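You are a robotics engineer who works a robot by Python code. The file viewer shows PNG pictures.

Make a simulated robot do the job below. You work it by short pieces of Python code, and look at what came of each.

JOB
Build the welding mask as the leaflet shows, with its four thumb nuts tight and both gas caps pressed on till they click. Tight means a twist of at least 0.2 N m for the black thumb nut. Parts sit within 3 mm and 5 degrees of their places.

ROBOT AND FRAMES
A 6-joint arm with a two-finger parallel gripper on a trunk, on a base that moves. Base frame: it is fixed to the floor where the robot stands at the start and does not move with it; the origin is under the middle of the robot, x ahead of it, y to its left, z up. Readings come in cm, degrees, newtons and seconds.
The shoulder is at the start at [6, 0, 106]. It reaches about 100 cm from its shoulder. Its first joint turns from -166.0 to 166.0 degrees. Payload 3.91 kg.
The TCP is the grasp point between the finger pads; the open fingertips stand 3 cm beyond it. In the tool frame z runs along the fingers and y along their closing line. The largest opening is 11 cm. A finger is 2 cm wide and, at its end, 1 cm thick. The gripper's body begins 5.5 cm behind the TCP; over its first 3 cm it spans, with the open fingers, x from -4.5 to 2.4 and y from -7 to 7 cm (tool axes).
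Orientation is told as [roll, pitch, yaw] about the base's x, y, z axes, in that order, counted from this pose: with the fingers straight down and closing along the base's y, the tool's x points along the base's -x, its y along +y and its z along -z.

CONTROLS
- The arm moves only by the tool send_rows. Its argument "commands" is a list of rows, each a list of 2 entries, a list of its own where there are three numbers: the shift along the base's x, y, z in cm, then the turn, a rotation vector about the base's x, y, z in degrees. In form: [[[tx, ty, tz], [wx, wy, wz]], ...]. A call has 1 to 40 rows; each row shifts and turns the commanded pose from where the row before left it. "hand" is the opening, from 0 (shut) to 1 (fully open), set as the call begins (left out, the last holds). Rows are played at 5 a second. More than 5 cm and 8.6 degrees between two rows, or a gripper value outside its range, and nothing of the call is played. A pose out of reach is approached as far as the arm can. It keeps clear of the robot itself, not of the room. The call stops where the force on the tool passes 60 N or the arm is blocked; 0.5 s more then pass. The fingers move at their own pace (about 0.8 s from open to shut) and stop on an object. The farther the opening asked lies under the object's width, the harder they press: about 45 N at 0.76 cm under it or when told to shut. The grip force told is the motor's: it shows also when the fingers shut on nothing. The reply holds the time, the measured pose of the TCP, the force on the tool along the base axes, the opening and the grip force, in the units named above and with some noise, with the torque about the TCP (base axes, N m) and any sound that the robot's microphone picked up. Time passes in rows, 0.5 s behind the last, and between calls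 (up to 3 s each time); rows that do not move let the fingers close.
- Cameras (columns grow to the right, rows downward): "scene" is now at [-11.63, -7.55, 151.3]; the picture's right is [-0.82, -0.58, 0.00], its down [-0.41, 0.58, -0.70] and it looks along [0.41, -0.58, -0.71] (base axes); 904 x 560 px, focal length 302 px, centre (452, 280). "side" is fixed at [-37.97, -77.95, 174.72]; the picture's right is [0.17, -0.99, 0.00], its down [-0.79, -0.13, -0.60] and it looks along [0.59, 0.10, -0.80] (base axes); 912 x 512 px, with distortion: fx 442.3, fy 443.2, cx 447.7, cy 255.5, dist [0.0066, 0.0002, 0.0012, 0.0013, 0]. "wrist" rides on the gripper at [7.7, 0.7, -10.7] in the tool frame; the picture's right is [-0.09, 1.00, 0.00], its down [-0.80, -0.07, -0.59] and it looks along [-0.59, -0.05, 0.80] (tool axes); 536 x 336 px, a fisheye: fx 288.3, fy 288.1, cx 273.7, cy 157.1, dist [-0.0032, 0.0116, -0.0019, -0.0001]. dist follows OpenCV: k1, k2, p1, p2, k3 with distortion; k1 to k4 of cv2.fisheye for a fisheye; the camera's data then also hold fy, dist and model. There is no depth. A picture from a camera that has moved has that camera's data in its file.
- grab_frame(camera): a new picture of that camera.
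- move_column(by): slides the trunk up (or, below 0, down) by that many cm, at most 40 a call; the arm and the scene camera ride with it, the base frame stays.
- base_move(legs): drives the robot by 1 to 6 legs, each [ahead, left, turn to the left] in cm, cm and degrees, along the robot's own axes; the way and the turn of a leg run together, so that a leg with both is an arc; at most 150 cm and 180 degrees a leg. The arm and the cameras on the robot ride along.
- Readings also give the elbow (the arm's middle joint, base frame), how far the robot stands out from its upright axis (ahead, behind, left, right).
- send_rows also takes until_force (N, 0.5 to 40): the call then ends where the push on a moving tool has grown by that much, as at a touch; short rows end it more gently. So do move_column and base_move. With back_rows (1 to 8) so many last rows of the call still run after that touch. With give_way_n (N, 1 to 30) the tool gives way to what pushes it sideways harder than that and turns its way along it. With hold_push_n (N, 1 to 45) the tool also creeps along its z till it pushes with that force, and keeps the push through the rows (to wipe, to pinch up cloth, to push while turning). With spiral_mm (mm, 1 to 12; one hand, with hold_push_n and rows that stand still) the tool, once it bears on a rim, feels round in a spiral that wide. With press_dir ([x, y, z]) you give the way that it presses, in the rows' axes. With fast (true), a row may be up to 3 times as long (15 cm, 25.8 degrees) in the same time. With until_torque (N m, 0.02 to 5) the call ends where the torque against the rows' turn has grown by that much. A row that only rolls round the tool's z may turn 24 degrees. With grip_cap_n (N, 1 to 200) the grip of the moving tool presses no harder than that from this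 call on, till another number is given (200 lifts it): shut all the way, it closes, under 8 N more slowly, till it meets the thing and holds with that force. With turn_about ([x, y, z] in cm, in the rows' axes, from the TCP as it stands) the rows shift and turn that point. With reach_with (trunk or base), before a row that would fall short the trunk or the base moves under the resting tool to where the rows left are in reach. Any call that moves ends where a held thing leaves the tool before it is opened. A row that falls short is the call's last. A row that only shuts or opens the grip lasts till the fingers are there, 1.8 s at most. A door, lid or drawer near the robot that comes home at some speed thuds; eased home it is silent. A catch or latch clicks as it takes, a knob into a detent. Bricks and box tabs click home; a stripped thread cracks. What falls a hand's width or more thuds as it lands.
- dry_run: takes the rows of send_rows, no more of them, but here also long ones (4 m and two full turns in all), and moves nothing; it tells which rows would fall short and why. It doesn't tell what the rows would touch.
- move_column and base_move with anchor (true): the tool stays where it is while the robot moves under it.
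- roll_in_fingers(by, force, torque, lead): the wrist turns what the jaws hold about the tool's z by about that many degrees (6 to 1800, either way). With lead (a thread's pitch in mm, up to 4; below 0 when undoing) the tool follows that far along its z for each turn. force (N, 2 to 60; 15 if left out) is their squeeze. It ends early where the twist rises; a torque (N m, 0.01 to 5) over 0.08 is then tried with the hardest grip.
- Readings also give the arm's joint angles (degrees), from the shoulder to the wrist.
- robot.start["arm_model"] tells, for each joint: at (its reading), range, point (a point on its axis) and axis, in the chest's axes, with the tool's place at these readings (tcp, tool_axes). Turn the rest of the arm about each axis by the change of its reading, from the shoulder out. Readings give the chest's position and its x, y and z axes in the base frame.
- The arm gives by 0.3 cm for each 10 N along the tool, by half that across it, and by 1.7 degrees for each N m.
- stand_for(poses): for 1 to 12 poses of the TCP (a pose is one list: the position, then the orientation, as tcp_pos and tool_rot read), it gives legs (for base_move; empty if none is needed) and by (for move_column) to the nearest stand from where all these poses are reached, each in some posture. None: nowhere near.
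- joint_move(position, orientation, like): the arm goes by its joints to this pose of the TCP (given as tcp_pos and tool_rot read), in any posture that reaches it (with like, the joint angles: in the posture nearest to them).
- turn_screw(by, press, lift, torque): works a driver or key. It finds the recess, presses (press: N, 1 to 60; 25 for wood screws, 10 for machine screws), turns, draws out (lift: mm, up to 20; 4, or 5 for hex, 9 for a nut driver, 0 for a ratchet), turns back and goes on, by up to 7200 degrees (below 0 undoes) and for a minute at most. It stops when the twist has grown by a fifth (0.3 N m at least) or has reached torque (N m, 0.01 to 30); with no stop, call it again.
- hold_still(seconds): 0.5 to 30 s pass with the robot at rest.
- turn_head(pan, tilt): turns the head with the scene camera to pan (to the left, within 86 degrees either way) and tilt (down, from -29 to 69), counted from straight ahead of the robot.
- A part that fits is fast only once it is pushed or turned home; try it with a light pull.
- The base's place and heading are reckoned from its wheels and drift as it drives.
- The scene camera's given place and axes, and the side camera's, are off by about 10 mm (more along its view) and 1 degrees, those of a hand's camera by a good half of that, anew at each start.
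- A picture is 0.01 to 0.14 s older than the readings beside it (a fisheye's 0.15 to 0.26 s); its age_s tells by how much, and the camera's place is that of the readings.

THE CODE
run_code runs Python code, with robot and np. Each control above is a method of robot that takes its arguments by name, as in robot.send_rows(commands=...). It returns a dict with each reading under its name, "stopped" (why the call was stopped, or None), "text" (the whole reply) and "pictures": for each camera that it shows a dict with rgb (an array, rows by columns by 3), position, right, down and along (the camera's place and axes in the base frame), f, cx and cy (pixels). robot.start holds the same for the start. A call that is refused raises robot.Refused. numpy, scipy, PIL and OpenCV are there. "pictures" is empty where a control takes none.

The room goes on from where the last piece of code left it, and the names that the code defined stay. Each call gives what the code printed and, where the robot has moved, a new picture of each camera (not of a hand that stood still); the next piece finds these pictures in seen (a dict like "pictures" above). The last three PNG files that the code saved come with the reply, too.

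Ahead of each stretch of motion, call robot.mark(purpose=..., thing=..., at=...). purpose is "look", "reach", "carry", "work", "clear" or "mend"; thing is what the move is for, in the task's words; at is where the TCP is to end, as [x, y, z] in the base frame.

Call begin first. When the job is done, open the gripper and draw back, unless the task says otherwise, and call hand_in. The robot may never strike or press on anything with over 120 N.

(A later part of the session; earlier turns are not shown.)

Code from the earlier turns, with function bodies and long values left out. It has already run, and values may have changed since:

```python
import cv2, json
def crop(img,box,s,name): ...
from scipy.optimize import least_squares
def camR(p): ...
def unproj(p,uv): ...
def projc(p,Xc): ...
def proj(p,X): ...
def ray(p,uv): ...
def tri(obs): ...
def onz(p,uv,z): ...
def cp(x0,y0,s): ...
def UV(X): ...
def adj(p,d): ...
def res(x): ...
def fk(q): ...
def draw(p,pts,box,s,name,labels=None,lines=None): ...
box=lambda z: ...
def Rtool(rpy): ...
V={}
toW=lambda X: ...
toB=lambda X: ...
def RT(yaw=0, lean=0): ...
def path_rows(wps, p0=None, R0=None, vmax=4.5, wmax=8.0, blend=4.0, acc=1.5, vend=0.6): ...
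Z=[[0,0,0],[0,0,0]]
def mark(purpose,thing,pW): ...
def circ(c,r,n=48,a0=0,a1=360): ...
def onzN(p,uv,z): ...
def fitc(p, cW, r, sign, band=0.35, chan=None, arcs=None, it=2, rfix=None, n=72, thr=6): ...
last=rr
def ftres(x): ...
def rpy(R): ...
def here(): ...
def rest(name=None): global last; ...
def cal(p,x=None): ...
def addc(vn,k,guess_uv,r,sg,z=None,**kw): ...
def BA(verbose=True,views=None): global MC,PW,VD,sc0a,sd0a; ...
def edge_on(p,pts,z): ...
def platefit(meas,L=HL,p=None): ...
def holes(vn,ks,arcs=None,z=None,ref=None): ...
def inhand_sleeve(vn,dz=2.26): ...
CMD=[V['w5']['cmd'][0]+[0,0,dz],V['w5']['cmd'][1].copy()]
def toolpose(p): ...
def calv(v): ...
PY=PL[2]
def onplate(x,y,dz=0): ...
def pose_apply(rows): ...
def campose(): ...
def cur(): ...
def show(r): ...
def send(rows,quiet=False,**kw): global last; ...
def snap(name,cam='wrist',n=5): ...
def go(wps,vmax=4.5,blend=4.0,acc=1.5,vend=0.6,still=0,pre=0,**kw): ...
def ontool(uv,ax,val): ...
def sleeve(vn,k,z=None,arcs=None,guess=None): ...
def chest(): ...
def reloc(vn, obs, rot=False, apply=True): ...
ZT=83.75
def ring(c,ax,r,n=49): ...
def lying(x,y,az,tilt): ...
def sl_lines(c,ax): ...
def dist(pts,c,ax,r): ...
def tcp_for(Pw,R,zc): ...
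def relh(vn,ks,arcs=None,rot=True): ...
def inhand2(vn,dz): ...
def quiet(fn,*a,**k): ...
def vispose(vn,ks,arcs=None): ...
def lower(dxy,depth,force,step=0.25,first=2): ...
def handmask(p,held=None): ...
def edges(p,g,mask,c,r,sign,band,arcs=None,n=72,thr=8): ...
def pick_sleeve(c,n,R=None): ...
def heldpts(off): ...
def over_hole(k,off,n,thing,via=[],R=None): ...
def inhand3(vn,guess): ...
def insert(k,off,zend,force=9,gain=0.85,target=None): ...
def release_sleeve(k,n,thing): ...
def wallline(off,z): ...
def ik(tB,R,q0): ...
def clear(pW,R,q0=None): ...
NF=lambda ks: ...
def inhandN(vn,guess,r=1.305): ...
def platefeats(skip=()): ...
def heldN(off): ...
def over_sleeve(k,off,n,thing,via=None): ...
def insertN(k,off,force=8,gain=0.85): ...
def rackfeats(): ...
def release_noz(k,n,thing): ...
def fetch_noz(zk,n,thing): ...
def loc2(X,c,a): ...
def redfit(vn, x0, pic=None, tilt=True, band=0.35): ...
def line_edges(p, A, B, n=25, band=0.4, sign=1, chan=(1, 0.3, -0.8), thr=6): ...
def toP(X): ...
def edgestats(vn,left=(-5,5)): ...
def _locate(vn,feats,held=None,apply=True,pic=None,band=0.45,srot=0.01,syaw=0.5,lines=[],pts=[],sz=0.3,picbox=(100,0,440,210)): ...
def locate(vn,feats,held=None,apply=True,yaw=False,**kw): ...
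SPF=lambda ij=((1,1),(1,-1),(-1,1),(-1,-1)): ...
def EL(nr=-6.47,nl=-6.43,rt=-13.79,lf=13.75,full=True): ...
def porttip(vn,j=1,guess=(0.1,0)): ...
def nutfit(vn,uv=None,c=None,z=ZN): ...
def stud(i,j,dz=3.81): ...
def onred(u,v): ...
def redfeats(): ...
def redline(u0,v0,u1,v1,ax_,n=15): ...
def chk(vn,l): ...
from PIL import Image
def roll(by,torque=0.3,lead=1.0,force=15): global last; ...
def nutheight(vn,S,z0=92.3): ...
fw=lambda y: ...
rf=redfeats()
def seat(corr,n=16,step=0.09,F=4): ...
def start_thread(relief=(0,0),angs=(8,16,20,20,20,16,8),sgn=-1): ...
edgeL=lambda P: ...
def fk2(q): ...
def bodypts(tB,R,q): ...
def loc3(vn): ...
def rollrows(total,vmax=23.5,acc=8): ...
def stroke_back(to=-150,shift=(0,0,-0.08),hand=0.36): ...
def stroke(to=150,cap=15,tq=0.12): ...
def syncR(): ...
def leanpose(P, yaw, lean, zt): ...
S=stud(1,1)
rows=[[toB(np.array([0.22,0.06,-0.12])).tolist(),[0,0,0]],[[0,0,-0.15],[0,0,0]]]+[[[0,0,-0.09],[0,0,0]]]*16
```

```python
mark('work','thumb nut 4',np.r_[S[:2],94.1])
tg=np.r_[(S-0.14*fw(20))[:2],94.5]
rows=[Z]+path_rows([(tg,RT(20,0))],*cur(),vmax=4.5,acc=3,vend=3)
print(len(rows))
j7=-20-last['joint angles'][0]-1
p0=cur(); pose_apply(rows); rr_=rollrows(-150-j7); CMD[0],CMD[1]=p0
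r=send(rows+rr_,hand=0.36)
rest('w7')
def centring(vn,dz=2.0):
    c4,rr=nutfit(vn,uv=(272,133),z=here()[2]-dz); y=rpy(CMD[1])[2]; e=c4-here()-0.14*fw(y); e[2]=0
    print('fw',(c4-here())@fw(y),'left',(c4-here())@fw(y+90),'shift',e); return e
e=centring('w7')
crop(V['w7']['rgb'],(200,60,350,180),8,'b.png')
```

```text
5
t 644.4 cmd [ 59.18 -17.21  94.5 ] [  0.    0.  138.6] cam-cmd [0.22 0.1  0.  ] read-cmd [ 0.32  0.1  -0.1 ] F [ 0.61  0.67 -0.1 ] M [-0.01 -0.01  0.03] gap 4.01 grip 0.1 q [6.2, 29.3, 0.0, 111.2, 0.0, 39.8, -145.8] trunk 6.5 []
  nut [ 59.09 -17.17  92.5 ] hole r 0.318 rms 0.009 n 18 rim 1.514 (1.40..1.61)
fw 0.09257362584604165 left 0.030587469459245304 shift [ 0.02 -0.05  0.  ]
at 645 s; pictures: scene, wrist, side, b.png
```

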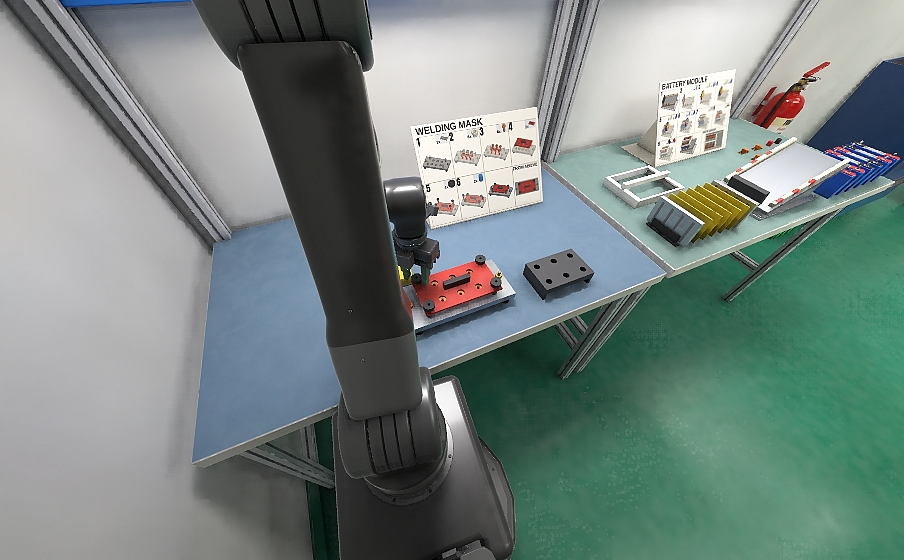

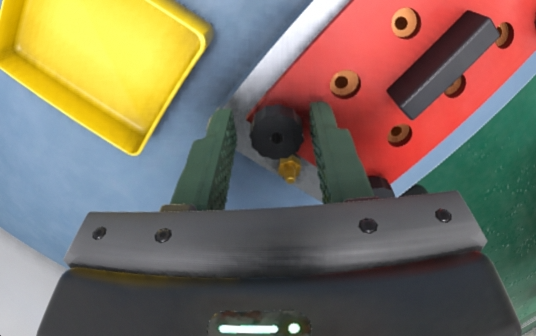

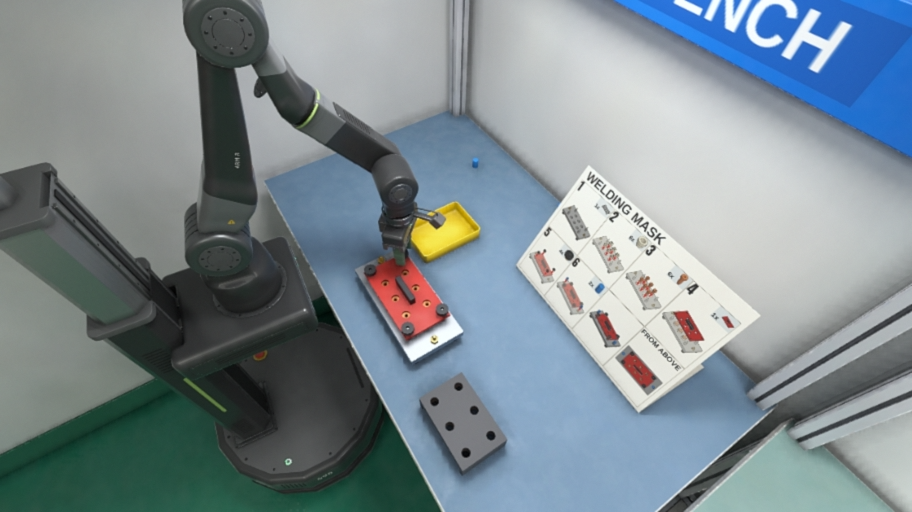

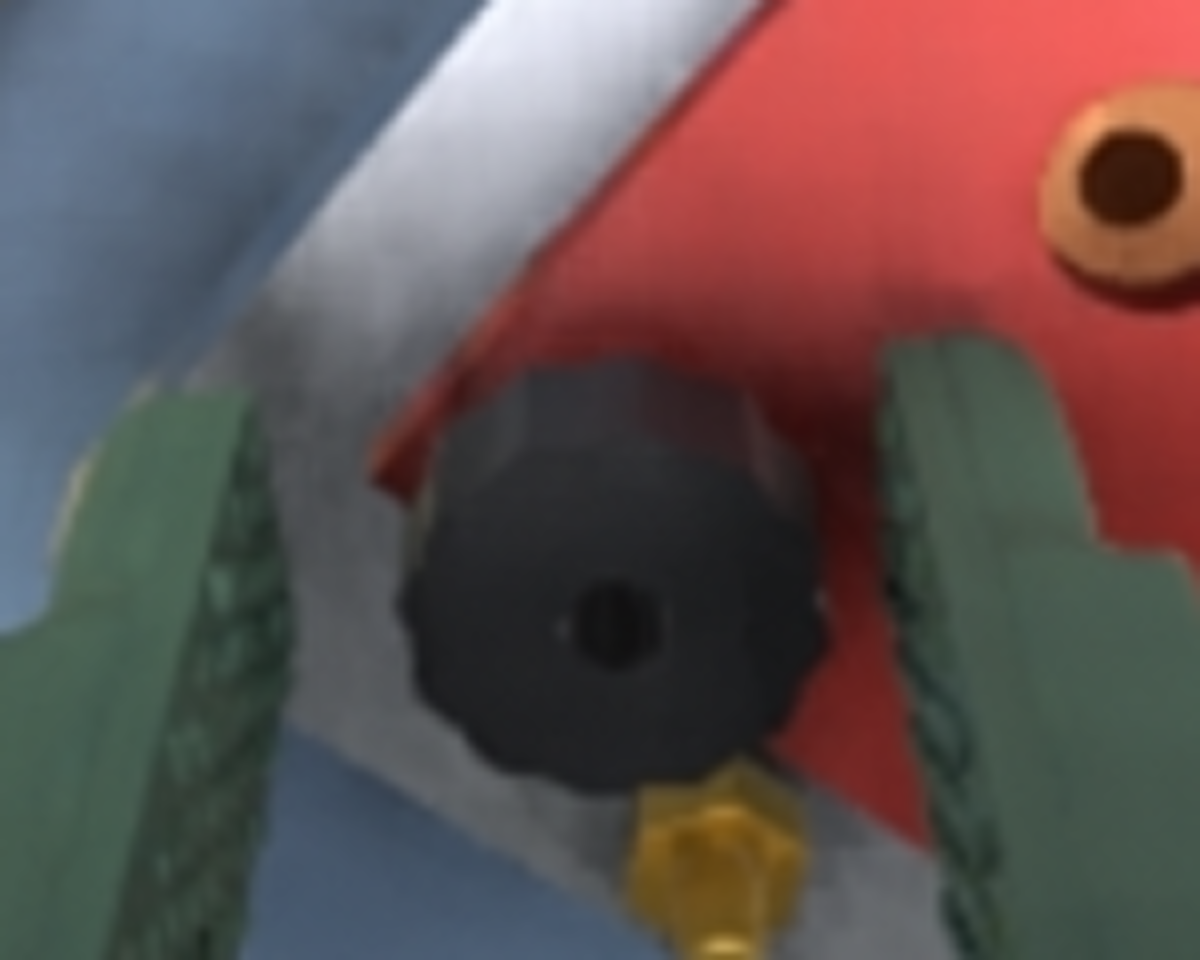

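```python
y=rpy(CMD[1])[2]; keep=CMD[0].copy()
V['w7']['cmd']=(toB(np.r_[(S-0.35*fw(y)-0.24*fw(y+90))[:2],94.5]),CMD[1].copy())
LG=[redline(-5.45,-6,-5.45,5.5,0,20),((6.45,0,0),(6.45,9,0),0,(0.33,0.33,0.33),0.3,12)]
x=locate('w7',[rf[i] for i in (2,4,5)],lines=LG,pic='a.png',picbox=(136,0,536,210),apply=True,srot=0.1)
print(here(), nutheight('w7',S,92.5))
c4,rr=nutfit('w7',uv=(276.2,137.6),z=92.5); e=c4-here()-0.14*fw(y); e[2]=0; print(e)
```

```text
locate [-0.06 -0.04 -0.18] [0.05 0.2  0.36] n [72, 72, 72, 0, 8] med 0.015
[ 59.67 -17.26  94.32] (np.float64(92.54000000000079), array([276.53, 137.89]), array([-1.06,  0.03]), np.float64(0.2931229534169935))
  nut [ 59.25 -17.18  92.5 ] hole r 0.293 rms 0.017 n 72 rim 1.328 (1.28..1.37)
[-0.31 -0.02  0.  ]
at 645 s; pictures: a.png
```

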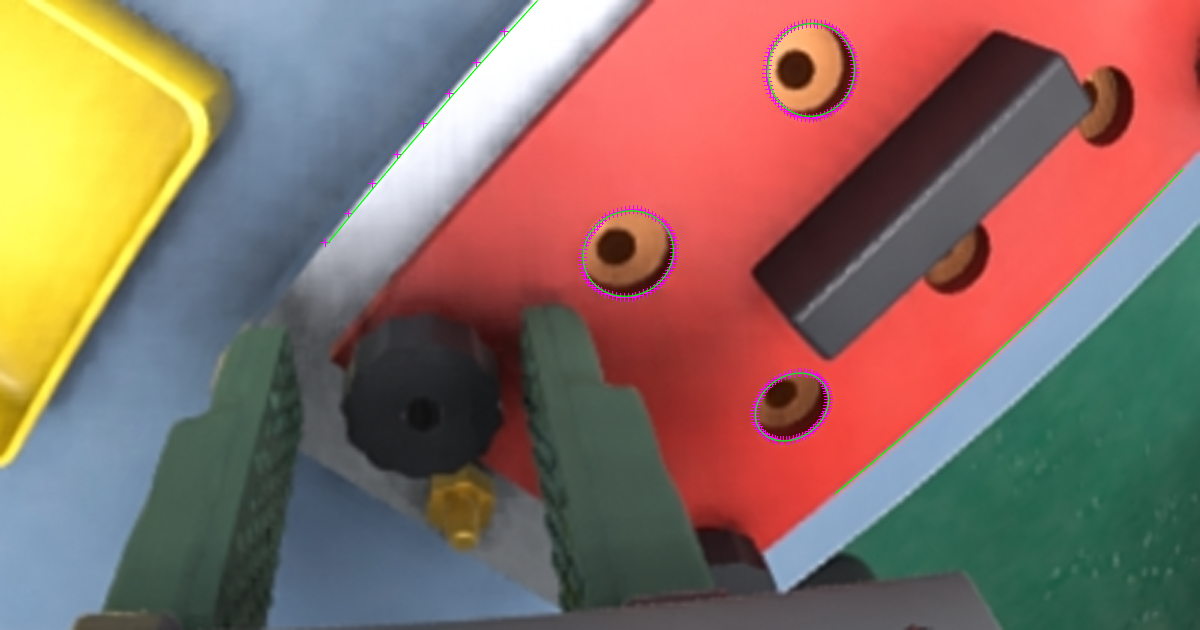

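```python
r=send([[toB(np.array([-0.24,-0.01,0.13])).tolist(),[0,0,0]],Z,Z,Z,Z],hand=0,grip_cap_n=20)
rest('w8'); show(last); e=centring('w8')
```

```text
t 646.1 cmd [ 59.43 -17.27  94.45] [  0.    0.  138.6] cam-cmd [-0.18  0.16  0.22] read-cmd [-0.27  0.17  0.16] F [-2.08  0.54  2.  ] M [ 0.07 -0.04 -0.01] gap 2.62 grip 17.1 q [6.2, 28.7, 0.0, 111.7, 0.0, 39.6, -145.7] trunk 6.5 ['mean force: [-0.11, 0.27, 0.48]']
t 646.6 cmd [ 59.43 -17.27  94.45] [  0.    0.  138.6] cam-cmd [-0.18  0.16  0.21] read-cmd [-0.27  0.17  0.16] F [-1.84 -0.14  1.5 ] M [ 0.06 -0.01 -0.02] gap 2.62 grip 17.1 q [6.3, 28.8, 0.0, 111.7, 0.0, 39.7, -145.7] trunk 6.5 ['mean force: [-0.27, 1.55, 1.3]']
  nut [ 59.33 -17.2   92.45] hole r 0.248 rms 0.021 n 69 rim 1.345 (1.30..1.40)
fw 0.11688127414676915 left 0.013345526636228107 shift [ 0.01 -0.03  0.  ]
at 647 s; pictures: scene, wrist, side
```

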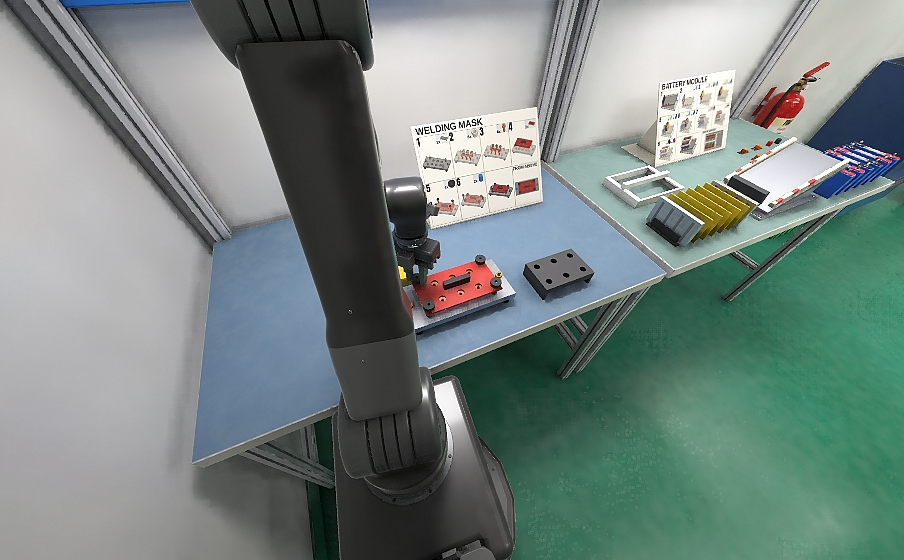

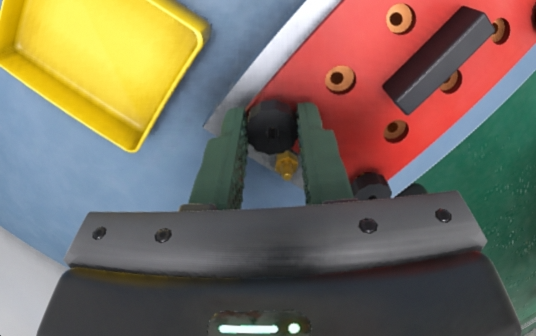

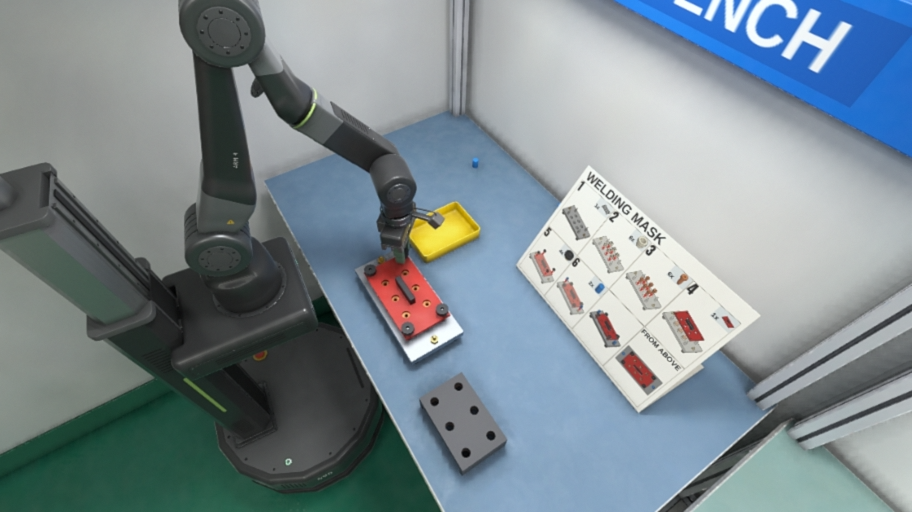

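```python
tot=0; j7=last['joint angles'][6]
r=send([[toB(np.array([-0.02,0,0])).tolist(),[0,0,0]],Z]+rollrows(150-j7,acc=6),hold_push_n=4,until_torque=0.15); tot+=last['joint angles'][6]-j7
k=0
while not r['stopped'] and k<4:
    stroke_back(shift=(0,0,0.0 if k==0 else -0.08)); j7=last['joint angles'][6]
    r=stroke(); tot+=last['joint angles'][6]-j7; k+=1
print(k,tot,r['stopped'])
rest(); syncR(); snap('w9'); crop(V['w9']['rgb'],(180,60,360,180),7,'a.png')
```

```text
t 650.9 cmd [ 59.35 -17.25  94.41] [  0.    0.  202.9] cam-cmd [-0.16  0.21  0.21] read-cmd [-0.29  0.12  0.16] F [-1.12  0.33  3.8 ] M [0.02 0.01 0.03] gap 2.62 grip 16.8 q [6.2, 28.8, 0.0, 111.8, 0.0, 39.4, 149.9] trunk 6.5 []
t 655.0 cmd [ 59.35 -17.25  94.41] [  0.    0.  142.8] cam-cmd [-0.28  0.05  0.1 ] read-cmd [-0.26  0.26  0.06] F [ 0.34  0.12 -0.1 ] M [-0.03  0.01  0.01] gap 3.98 grip 0.0 q [6.2, 28.8, 0.0, 112.0, 0.0, 39.3, -149.9] trunk 6.5 []
t 659.8 cmd [ 59.35 -17.25  94.41] [  0.    0.  202.9] cam-cmd [-0.29  0.25  0.03] read-cmd [-0.3   0.14  0.  ] F [ 0.1  -2.06  0.5 ] M [-0.   -0.02  0.02] gap 2.54 grip 12.3 q [6.2, 29.1, 0.0, 111.9, 0.0, 39.3, 150.2] trunk 6.5 []
t 664.1 cmd [ 59.35 -17.25  94.33] [  0.    0.  143.1] cam-cmd [-0.2   0.24  0.11] read-cmd [-0.21  0.17  0.16] F [-0.78  0.45 -0.3 ] M [ 0.01 -0.01  0.  ] gap 3.94 grip 0.2 q [6.3, 29.0, 0.0, 111.7, 0.1, 39.5, -150.2] trunk 6.5 []
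t 668.7 cmd [ 59.35 -17.25  94.33] [  0.   -0.  202.9] cam-cmd [-0.27  0.1   0.13] read-cmd [-0.38  0.23 -0.01] F [-2.11  0.68  1.  ] M [-0.02  0.02  0.04] gap 2.59 grip 12.2 q [6.2, 29.2, 0.0, 111.9, -0.1, 39.2, 150.2] trunk 6.5 []
t 672.7 cmd [ 59.35 -17.25  94.25] [  0.    0.  143.1] cam-cmd [-0.03  0.21  0.13] read-cmd [-0.16  0.19 -0.01] F [ 0.44 -0.58 -0.3 ] M [ 0.02 -0.01  0.01] gap 4.02 grip 0.1 q [6.3, 29.3, 0.0, 111.8, 0.2, 39.1, -150.7] trunk 6.5 []
t 677.9 cmd [ 59.35 -17.25  94.25] [  0.   -0.  202.4] cam-cmd [-0.2   0.21  0.05] read-cmd [-0.2   0.18 -0.05] F [-1.14 -0.53 -2.8 ] M [-0.04 -0.06 -0.02] gap 2.62 grip 13.5 q [6.3, 29.2, 0.0, 112.0, 0.2, 38.8, 150.2] trunk 6.5 []
t 682.7 cmd [ 59.35 -17.25  94.17] [  0.    0.  142.6] cam-cmd [-0.19 -0.04  0.08] read-cmd [-0.23  0.15  0.02] F [-0.3  0.6  0.5] M [-0.   -0.02  0.03] gap 4.0 grip 0.0 q [6.3, 29.4, 0.0, 111.9, -0.2, 39.1, -149.4] trunk 6.5 []
t 687.3 cmd [ 59.35 -17.25  94.17] [  0.    0.  142.6] cam-cmd [-0.3   0.19 -0.  ] read-cmd [-0.15  0.03 -0.11] F [ 0.11 -1.7   1.5 ] M [-0.04 -0.03 -0.11] gap 2.53 grip 11.8 q [6.2, 29.4, 0.0, 112.1, -0.2, 38.5, 100.4] trunk 6.5 ['stopped in row 15: the torque grew by the amount asked; the commanded pose is now the measured one']
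4 1446.8 stopped in row 15: the torque grew by the amount asked; the commanded pose is now the measured one
R [  -0.13   -0.05 -106.97]
at 688 s; pictures: scene, wrist, side, a.png
```

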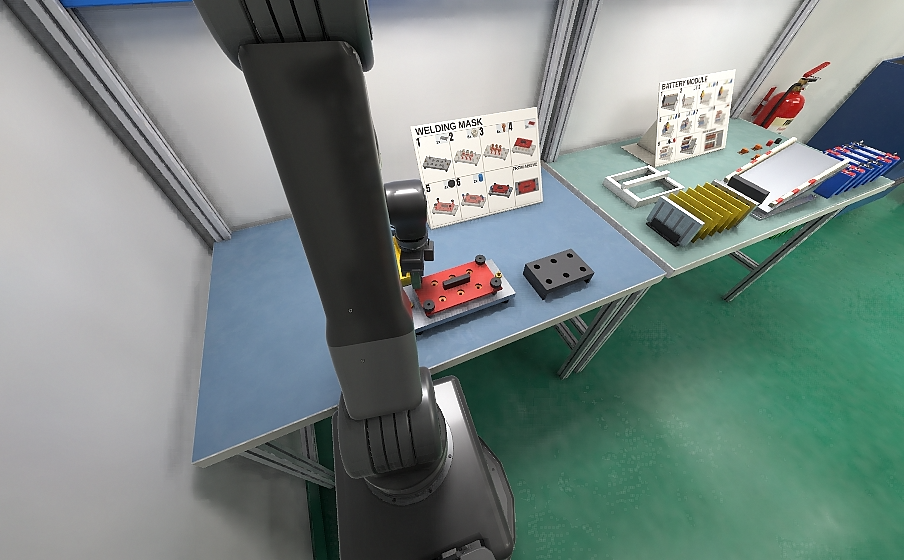

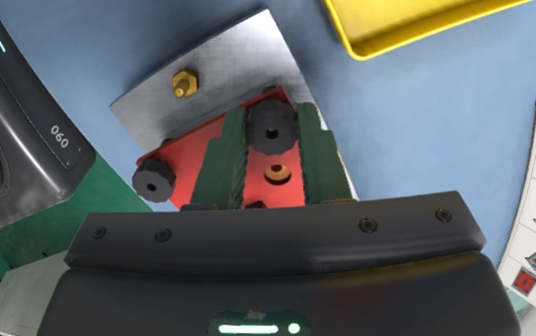

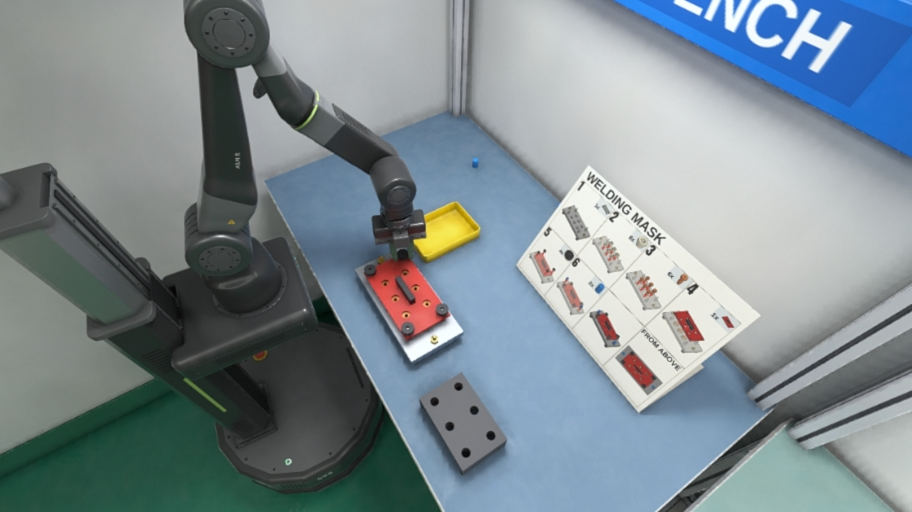

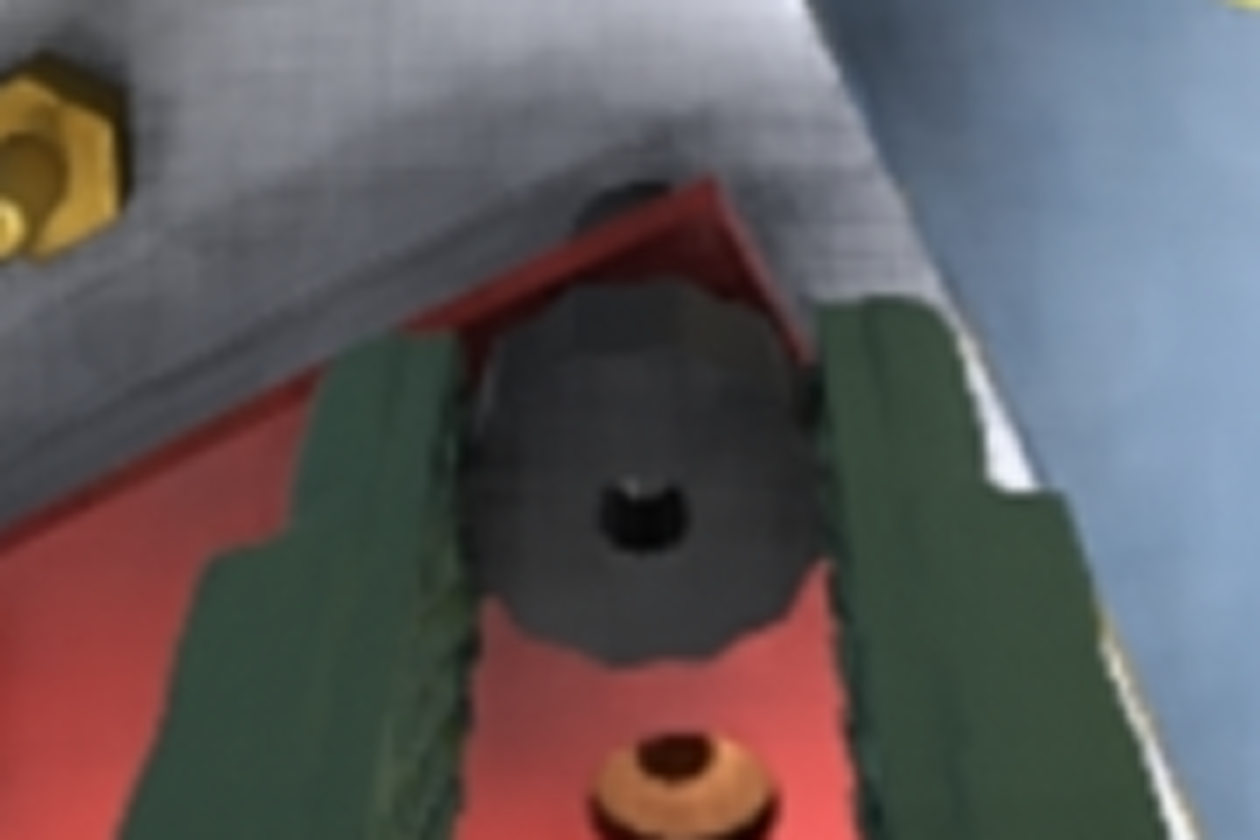

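```python
print(last['moment'])
ax=CMD[1][:,2]; j0=last['joint angles'][6]; m0=min(0,last['moment'][2])
r=send([Z,Z]+[[[0,0,0],(ax*1.5).tolist()]]*38,hand=0,grip_cap_n=38,until_torque=0.31-m0)
print(r['stopped'],last['joint angles'][6]-j0, r['moment'])
rest(); syncR(); snap('w10'); show(last)
Image.fromarray(np.hstack([cv2.resize(V[k]['rgb'][60:180,210:340],None,fx=6,fy=6,interpolation=cv2.INTER_CUBIC) for k in ['w9','w10']])).save('a.png')
```

```text
[-0.05, 0.01, -0.08]
t 694.5 cmd [ 59.35 -17.25  94.17] [  -0.13   -0.05 -106.97] cam-cmd [-0.2   0.12  0.04] read-cmd [-0.13  0.08 -0.12] F [0.3  2.26 2.3 ] M [ 0.03  0.05 -0.1 ] gap 2.47 grip 34.0 q [6.1, 29.5, 0.0, 112.0, -0.2, 38.7, 121.1] trunk 6.5 ['stopped in row 18: the torque grew by the amount asked; the commanded pose is now the measured one']
stopped in row 18: the torque grew by the amount asked; the commanded pose is now the measured one 20.89999999999999 [0.06, 0.01, -0.1]
R [ -0.04  -0.28 232.47]
t 695.0 cmd [ 59.35 -17.25  94.17] [ -0.04  -0.28 232.47] cam-cmd [-0.25  0.3  -0.  ] read-cmd [-0.13  0.08 -0.12] F [ 0.01 -1.5   1.3 ] M [ 0.04  0.08 -0.2 ] gap 2.47 grip 33.9 q [6.1, 29.5, 0.0, 112.1, -0.3, 38.6, 121.0] trunk 6.5 ['mean force: [0.58, -0.71, 1.45]']
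at 695 s; pictures: scene, wrist, side, a.png
```

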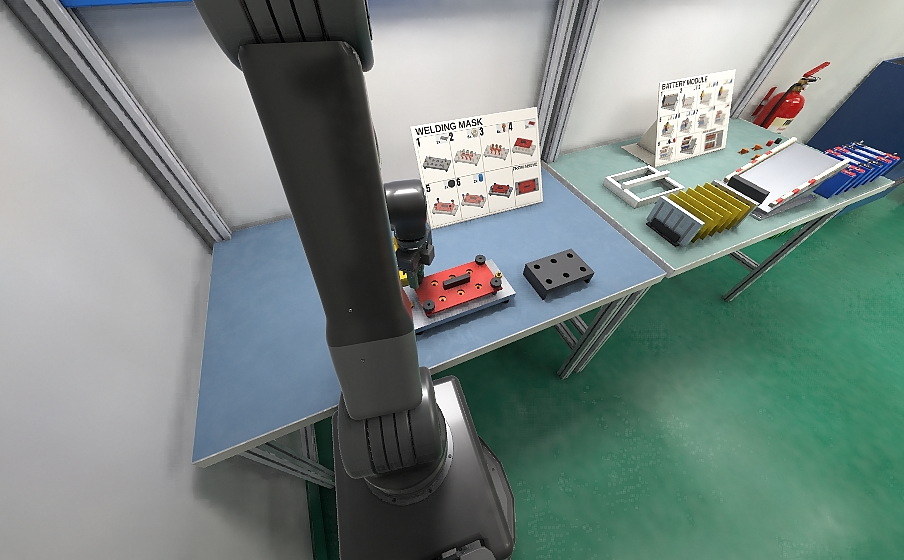

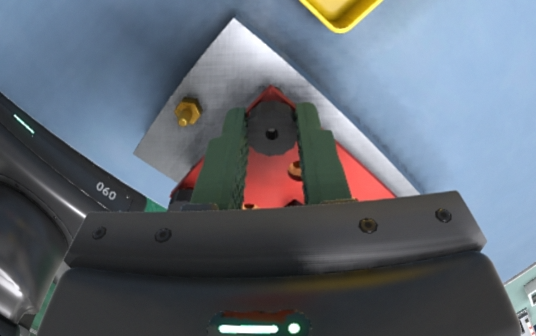

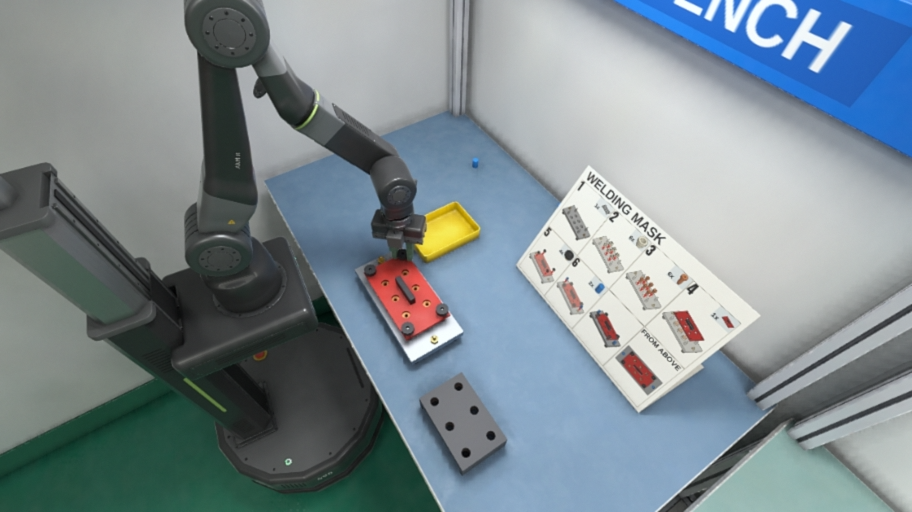

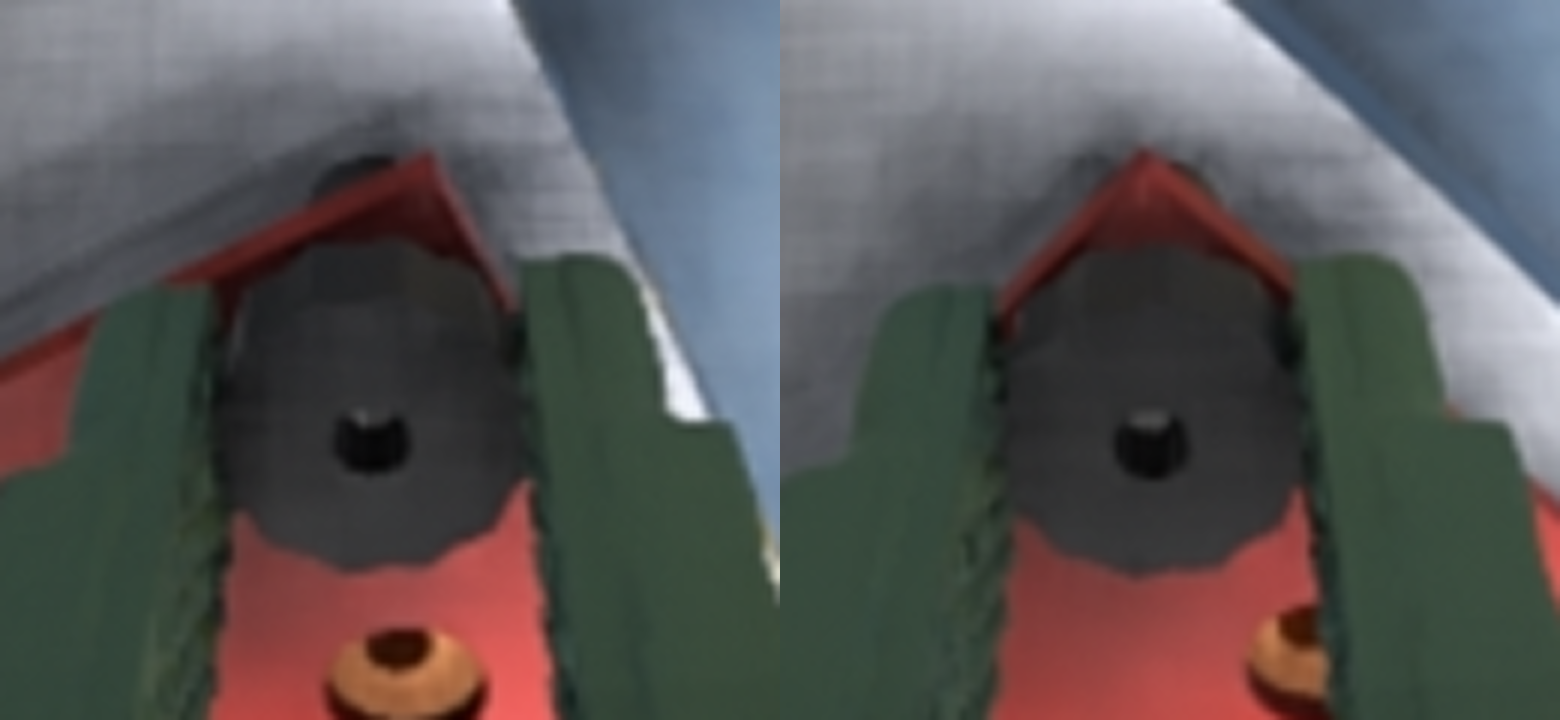

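```python
ax=CMD[1][:,2]; j0=last['joint angles'][6]
r=send([[[0,0,0],(ax*1.5).tolist()]]*4)
Ms=[r['moment'][2]]
for i in range(3):
    rest(); Ms.append(last['moment'][2])
print(Ms,last['joint angles'][6]-j0)
snap('w11')
Image.fromarray(np.hstack([cv2.resize(V[k]['rgb'][60:180,210:340],None,fx=6,fy=6,interpolation=cv2.INTER_CUBIC) for k in ['w10','w11']])).save('a.png')
```

```text
t 696.0 cmd [ 59.35 -17.25  94.17] [ -0.01  -0.28 226.47] cam-cmd [-0.31  0.31 -0.05] read-cmd [-0.12  0.07 -0.12] F [-2.53  1.12  2.  ] M [ 0.02 -0.01  0.48] gap 2.48 grip 34.4 q [6.2, 29.6, 0.0, 111.9, -0.2, 38.9, 125.8] trunk 6.5 []
[0.48, 0.28, 0.27, 0.23] 5.299999999999997
at 697 s; pictures: scene, wrist, side, a.png
```

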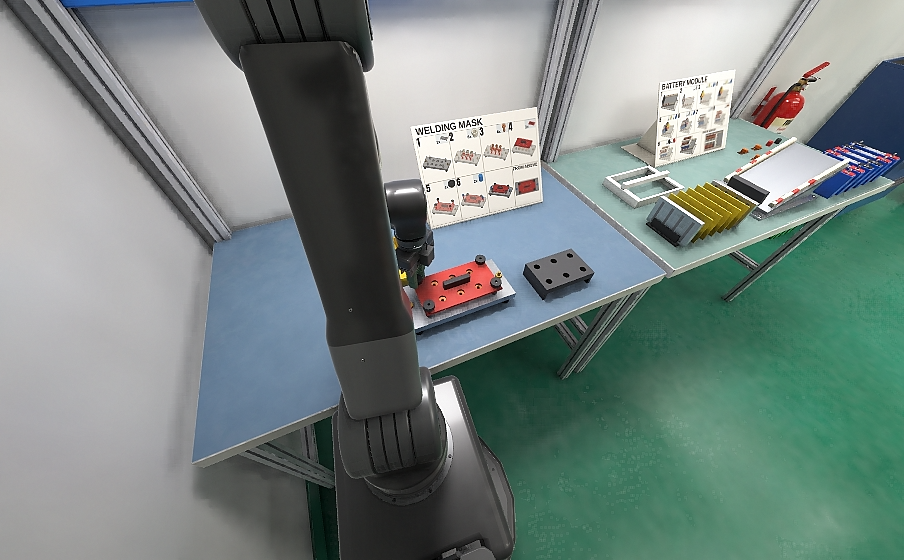

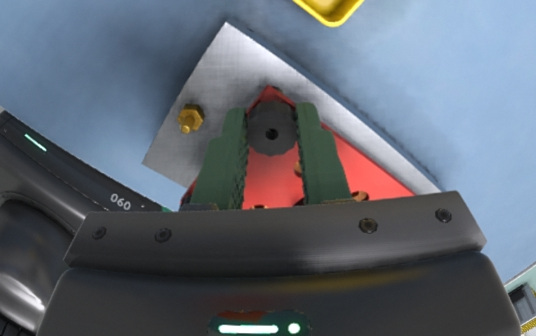

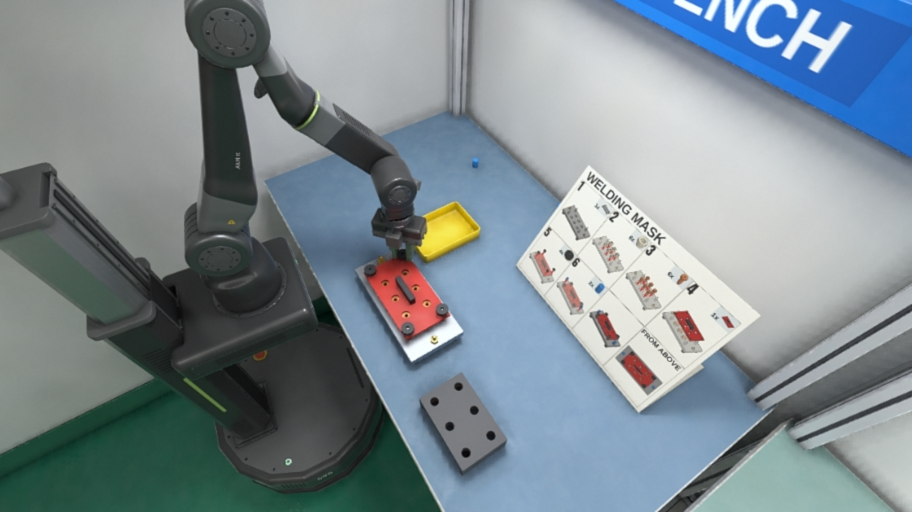

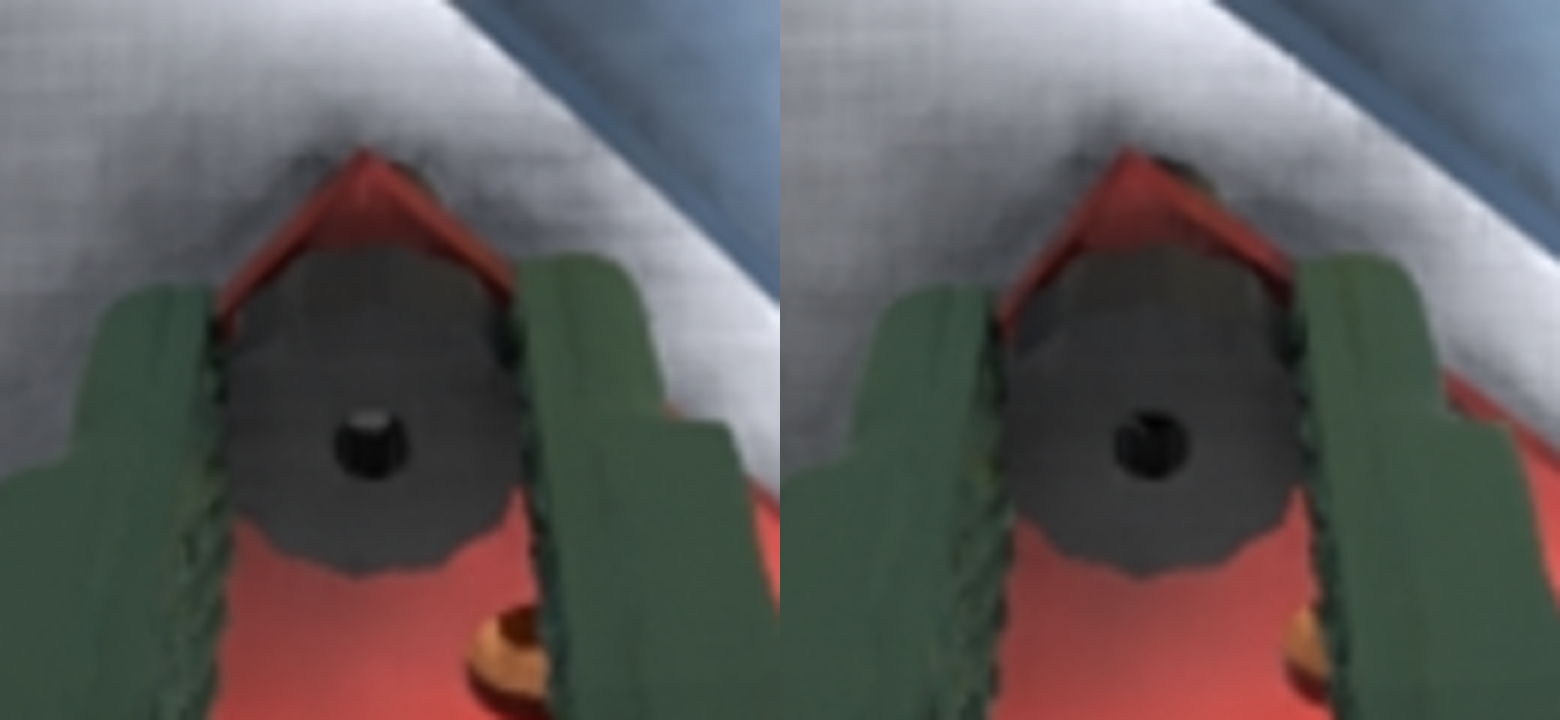

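```python
p=here(); mark('clear','thumb nut 4',p+[0,0,4])
send([Z],hand=0.33); syncR()
YC=PY-90; C1W=np.array([93.85,9.3,86.2]); R=RT(YC)
pre=np.r_[(C1W-0.15*fw(YC))[:2],92.0]
print(clear(np.r_[pre[:2],88.0],R))
mark('reach','gas cap 1',np.r_[pre[:2],88.0])
wps=[(p+[0,0,4.2],None),(np.r_[pre[:2]-[1.5,1.1],95.5],R),(pre,R)]
rows=path_rows(wps,*cur(),blend=4.0,vend=0.5)
print(np.round(toW(cur()[0]+np.cumsum([r[0] for r in rows],0)),1)); d=robot.dry_run(commands=rows); print(d['text'])
if 'every row' in d['text']:
    r=send(rows+[Z,Z]); rest('x1'); print(last['tool_rot'],rpy(campose()[1]))
    crop(V['x1']['rgb'],(200,40,350,160),9,'a.png')
```

```text
t 698.8 cmd [ 59.35 -17.25  94.17] [ -0.01  -0.28 226.47] cam-cmd [-0.05  0.21 -0.1 ] read-cmd [-0.32  0.09 -0.22] F [-0.16 -0.38  0.6 ] M [ 0.01 -0.01  0.01] gap 3.57 grip 0.0 q [6.2, 29.7, 0.0, 111.7, -0.1, 39.1, 126.2] trunk 6.5 ['mean force: [-0.22, 1.26, 0.22]']
R [ -0.46  -0.34 227.06]
(array([-18.9 ,  69.6 ,   0.  ,  40.81,  -0.02,  69.59, 102.97]), np.float64(0.0), {'forearm': 16.4, 'wrist': 22.3, 'elbow': 21.6, 'body': 25.0, 'camera': 17.2, 'tips': 26.9}, {'forearm': 8.2, 'wrist': 6.3, 'elbow': 36.3, 'body': 4.3, 'camera': 8.6, 'tips': 8.3}, {'forearm': 104.0, 'wrist': 104.2, 'elbow': 118.8, 'body': 93.2, 'camera': 97.0, 'tips': 84.7})
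[[ 59.4 -17.3  95.6]
 [ 60.1 -16.7  98.1]
 [ 63.5 -14.   98. ]
 [ 66.9 -11.4  97.7]
 [ 70.3  -8.8  97.4]
 [ 73.7  -6.1  97.1]
 [ 77.1  -3.5  96.8]
 [ 80.5  -0.8  96.5]
 [ 83.9   1.8  96.2]
 [ 87.3   4.4  95.9]
 [ 90.7   7.1  95.6]
 [ 92.9   8.8  94.1]
 [ 93.7   9.3  92.4]
 [ 93.8   9.4  92. ]]
every row is in reach
t 702.9 cmd [93.84  9.45 92.  ] [  0.     0.   -84.62] cam-cmd [-0.3   0.13 -0.18] read-cmd [-0.23 -0.07 -0.4 ] F [-0.04 -0.22 -0.3 ] M [0.02 0.01 0.01] gap 3.57 grip 0.1 q [-18.8, 65.9, 0.0, 41.9, 0.0, 71.6, 103.3] trunk 6.5 ['mean force: [0.01, -0.21, 0.17]']
[0.4, 0.1, -138.6] [  0.5    0.13 -85.22]
at 703 s; pictures: scene, wrist, side, a.png
```

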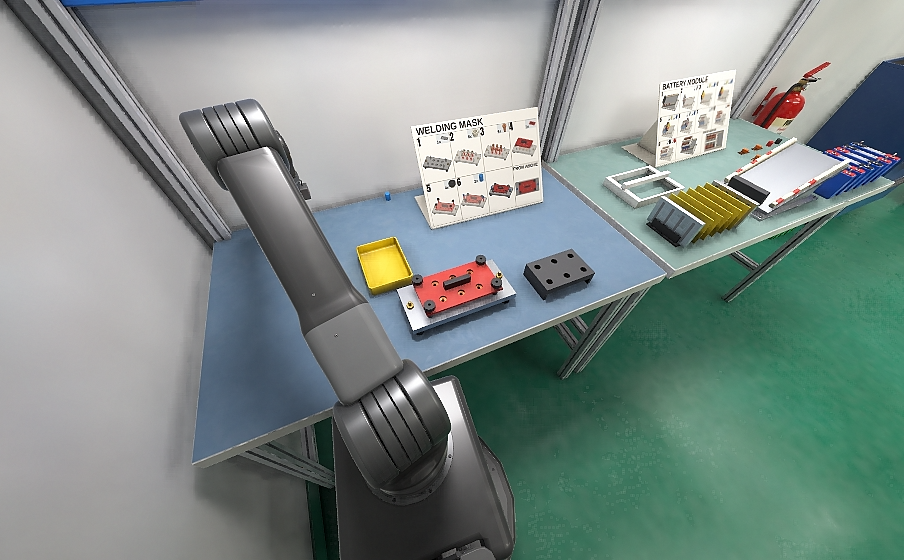

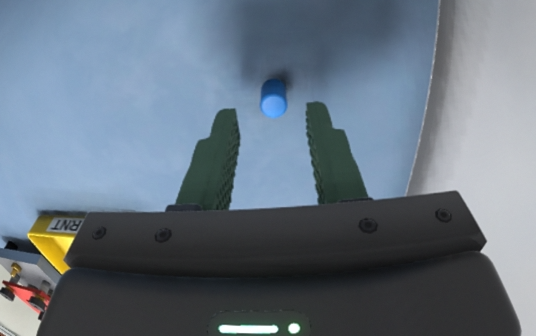

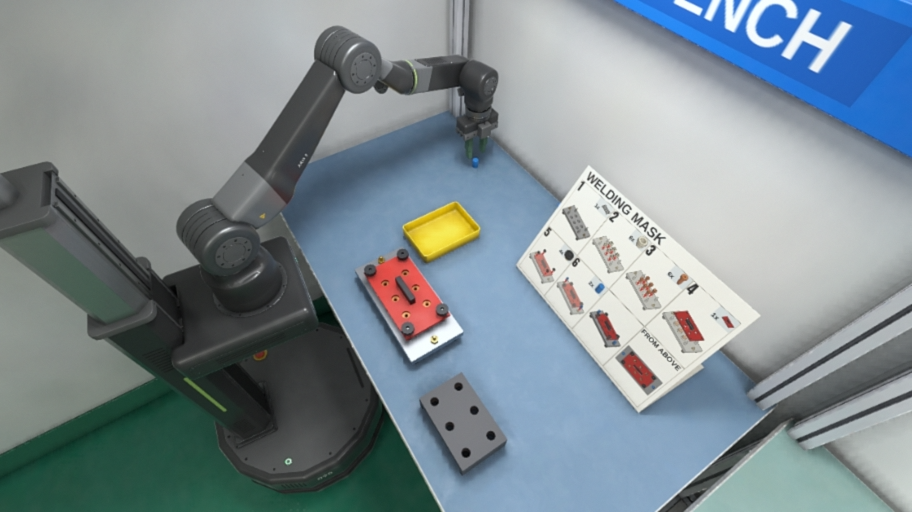

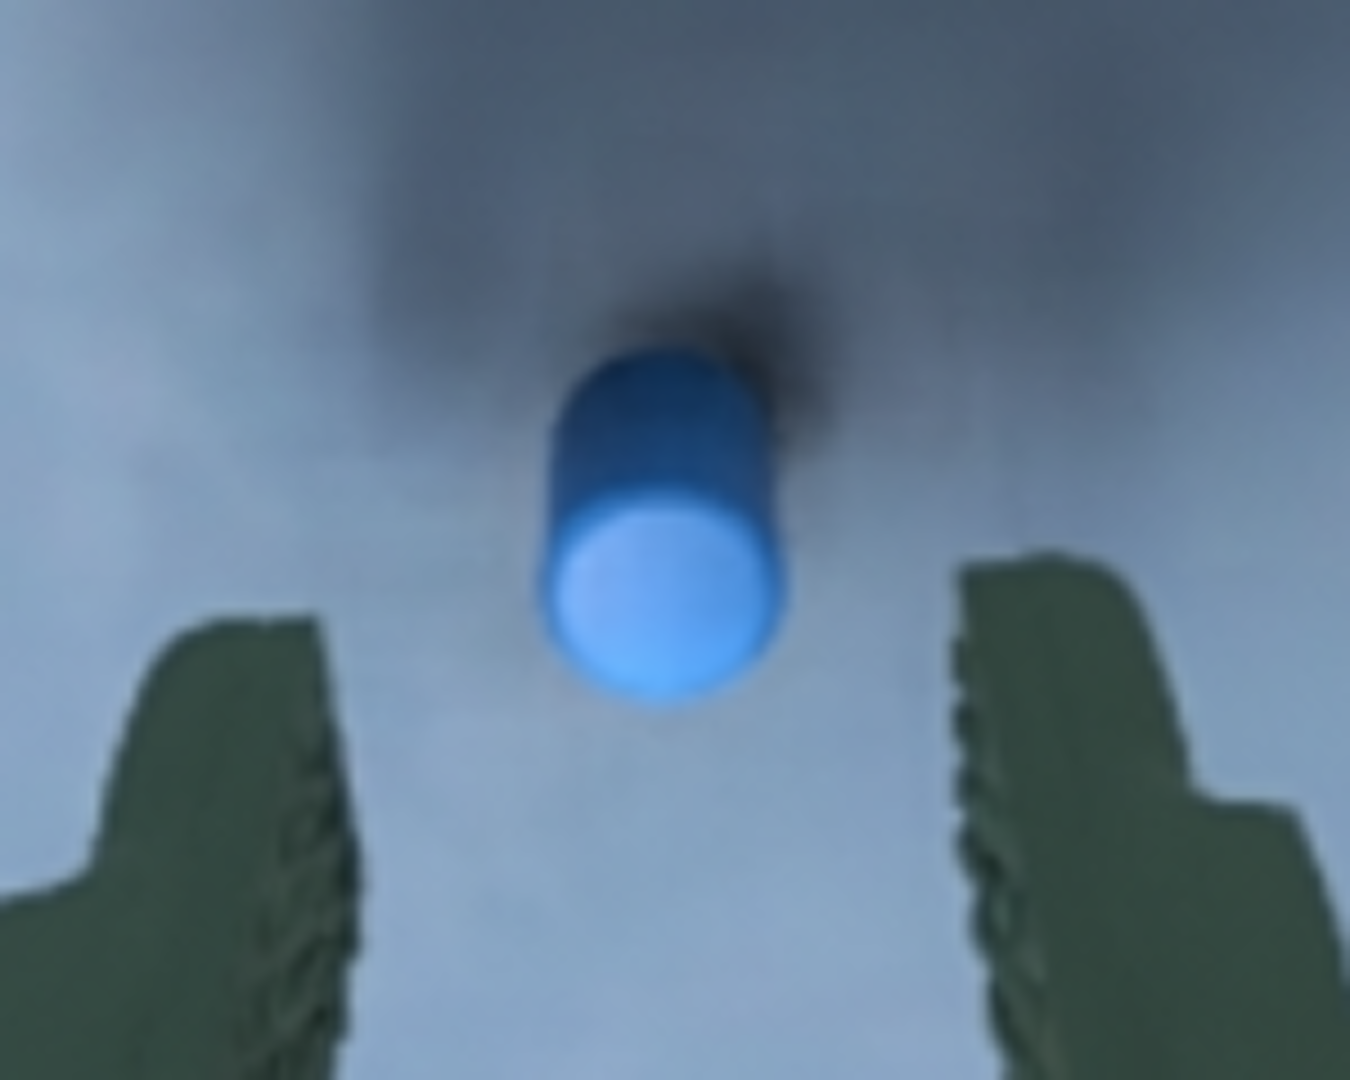

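```python
syncR(); CMD[0]=CMD[0]+toB(np.array([-0.15,0,-0.33])); V['x1']['cmd']=cur()
def capfit(vn,c,zb,H=2.4,r=0.75,pic=None,box=(200,40,350,160),fixz=True,sides=True):
    p=cal(V[vn]); y=rpy(toolpose(V[vn])[1])[2]; c=np.array(c,float)
    cam=toW(p['position']); y=np.degrees(np.arctan2(c[1]-cam[1],c[0]-cam[0]))
    t=fitc(p,np.r_[c[:2],zb+H],r,1,chan=[-1,0,1],arcs=[(y-88,y+88)] if sides else [(y-55,y+55)],band=0.3,it=2,n=144,thr=8)
    b=fitc(p,np.r_[c[:2],zb],r,-1,chan=[1,0.3,0],arcs=[(y+180-70,y+180+70)],band=0.3,it=2,n=144,thr=4)
    Ut=proj(p,toB(t['E'])); Ub=proj(p,toB(b['E']))
    def res(x):
        return np.r_[np.linalg.norm(toW(onzN(p,Ut,zb+x[3]))[:,:2]-x[:2],axis=1)-x[2],np.linalg.norm(toW(onzN(p,Ub,zb))[:,:2]-x[:2],axis=1)-x[2]]
    s=least_squares(res,[c[0],c[1],r,H],loss='cauchy',f_scale=0.02); x=s.x
    print('  cap',x,'med',np.median(abs(s.fun)),len(Ut),len(Ub))
    if pic: draw(p,toB(np.r_[t['E'],b['E']]),box,9,pic,lines=[toB(circ(np.r_[x[:2],zb],x[2])),toB(circ(np.r_[x[:2],zb+x[3]],x[2]))])
    return x
c=toW(onz(cal(V['x1']),(273.2,105.8),86.15)); print(c)
xc=capfit('x1',c,ZT,pic='a.png')
```

```text
R [  0.45   0.11 -85.11]
[93.8   9.09 86.15]
  cap [93.79  9.18  0.81  2.6 ] med 0.005885223208314971 71 56
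at 703 s; pictures: a.png
```

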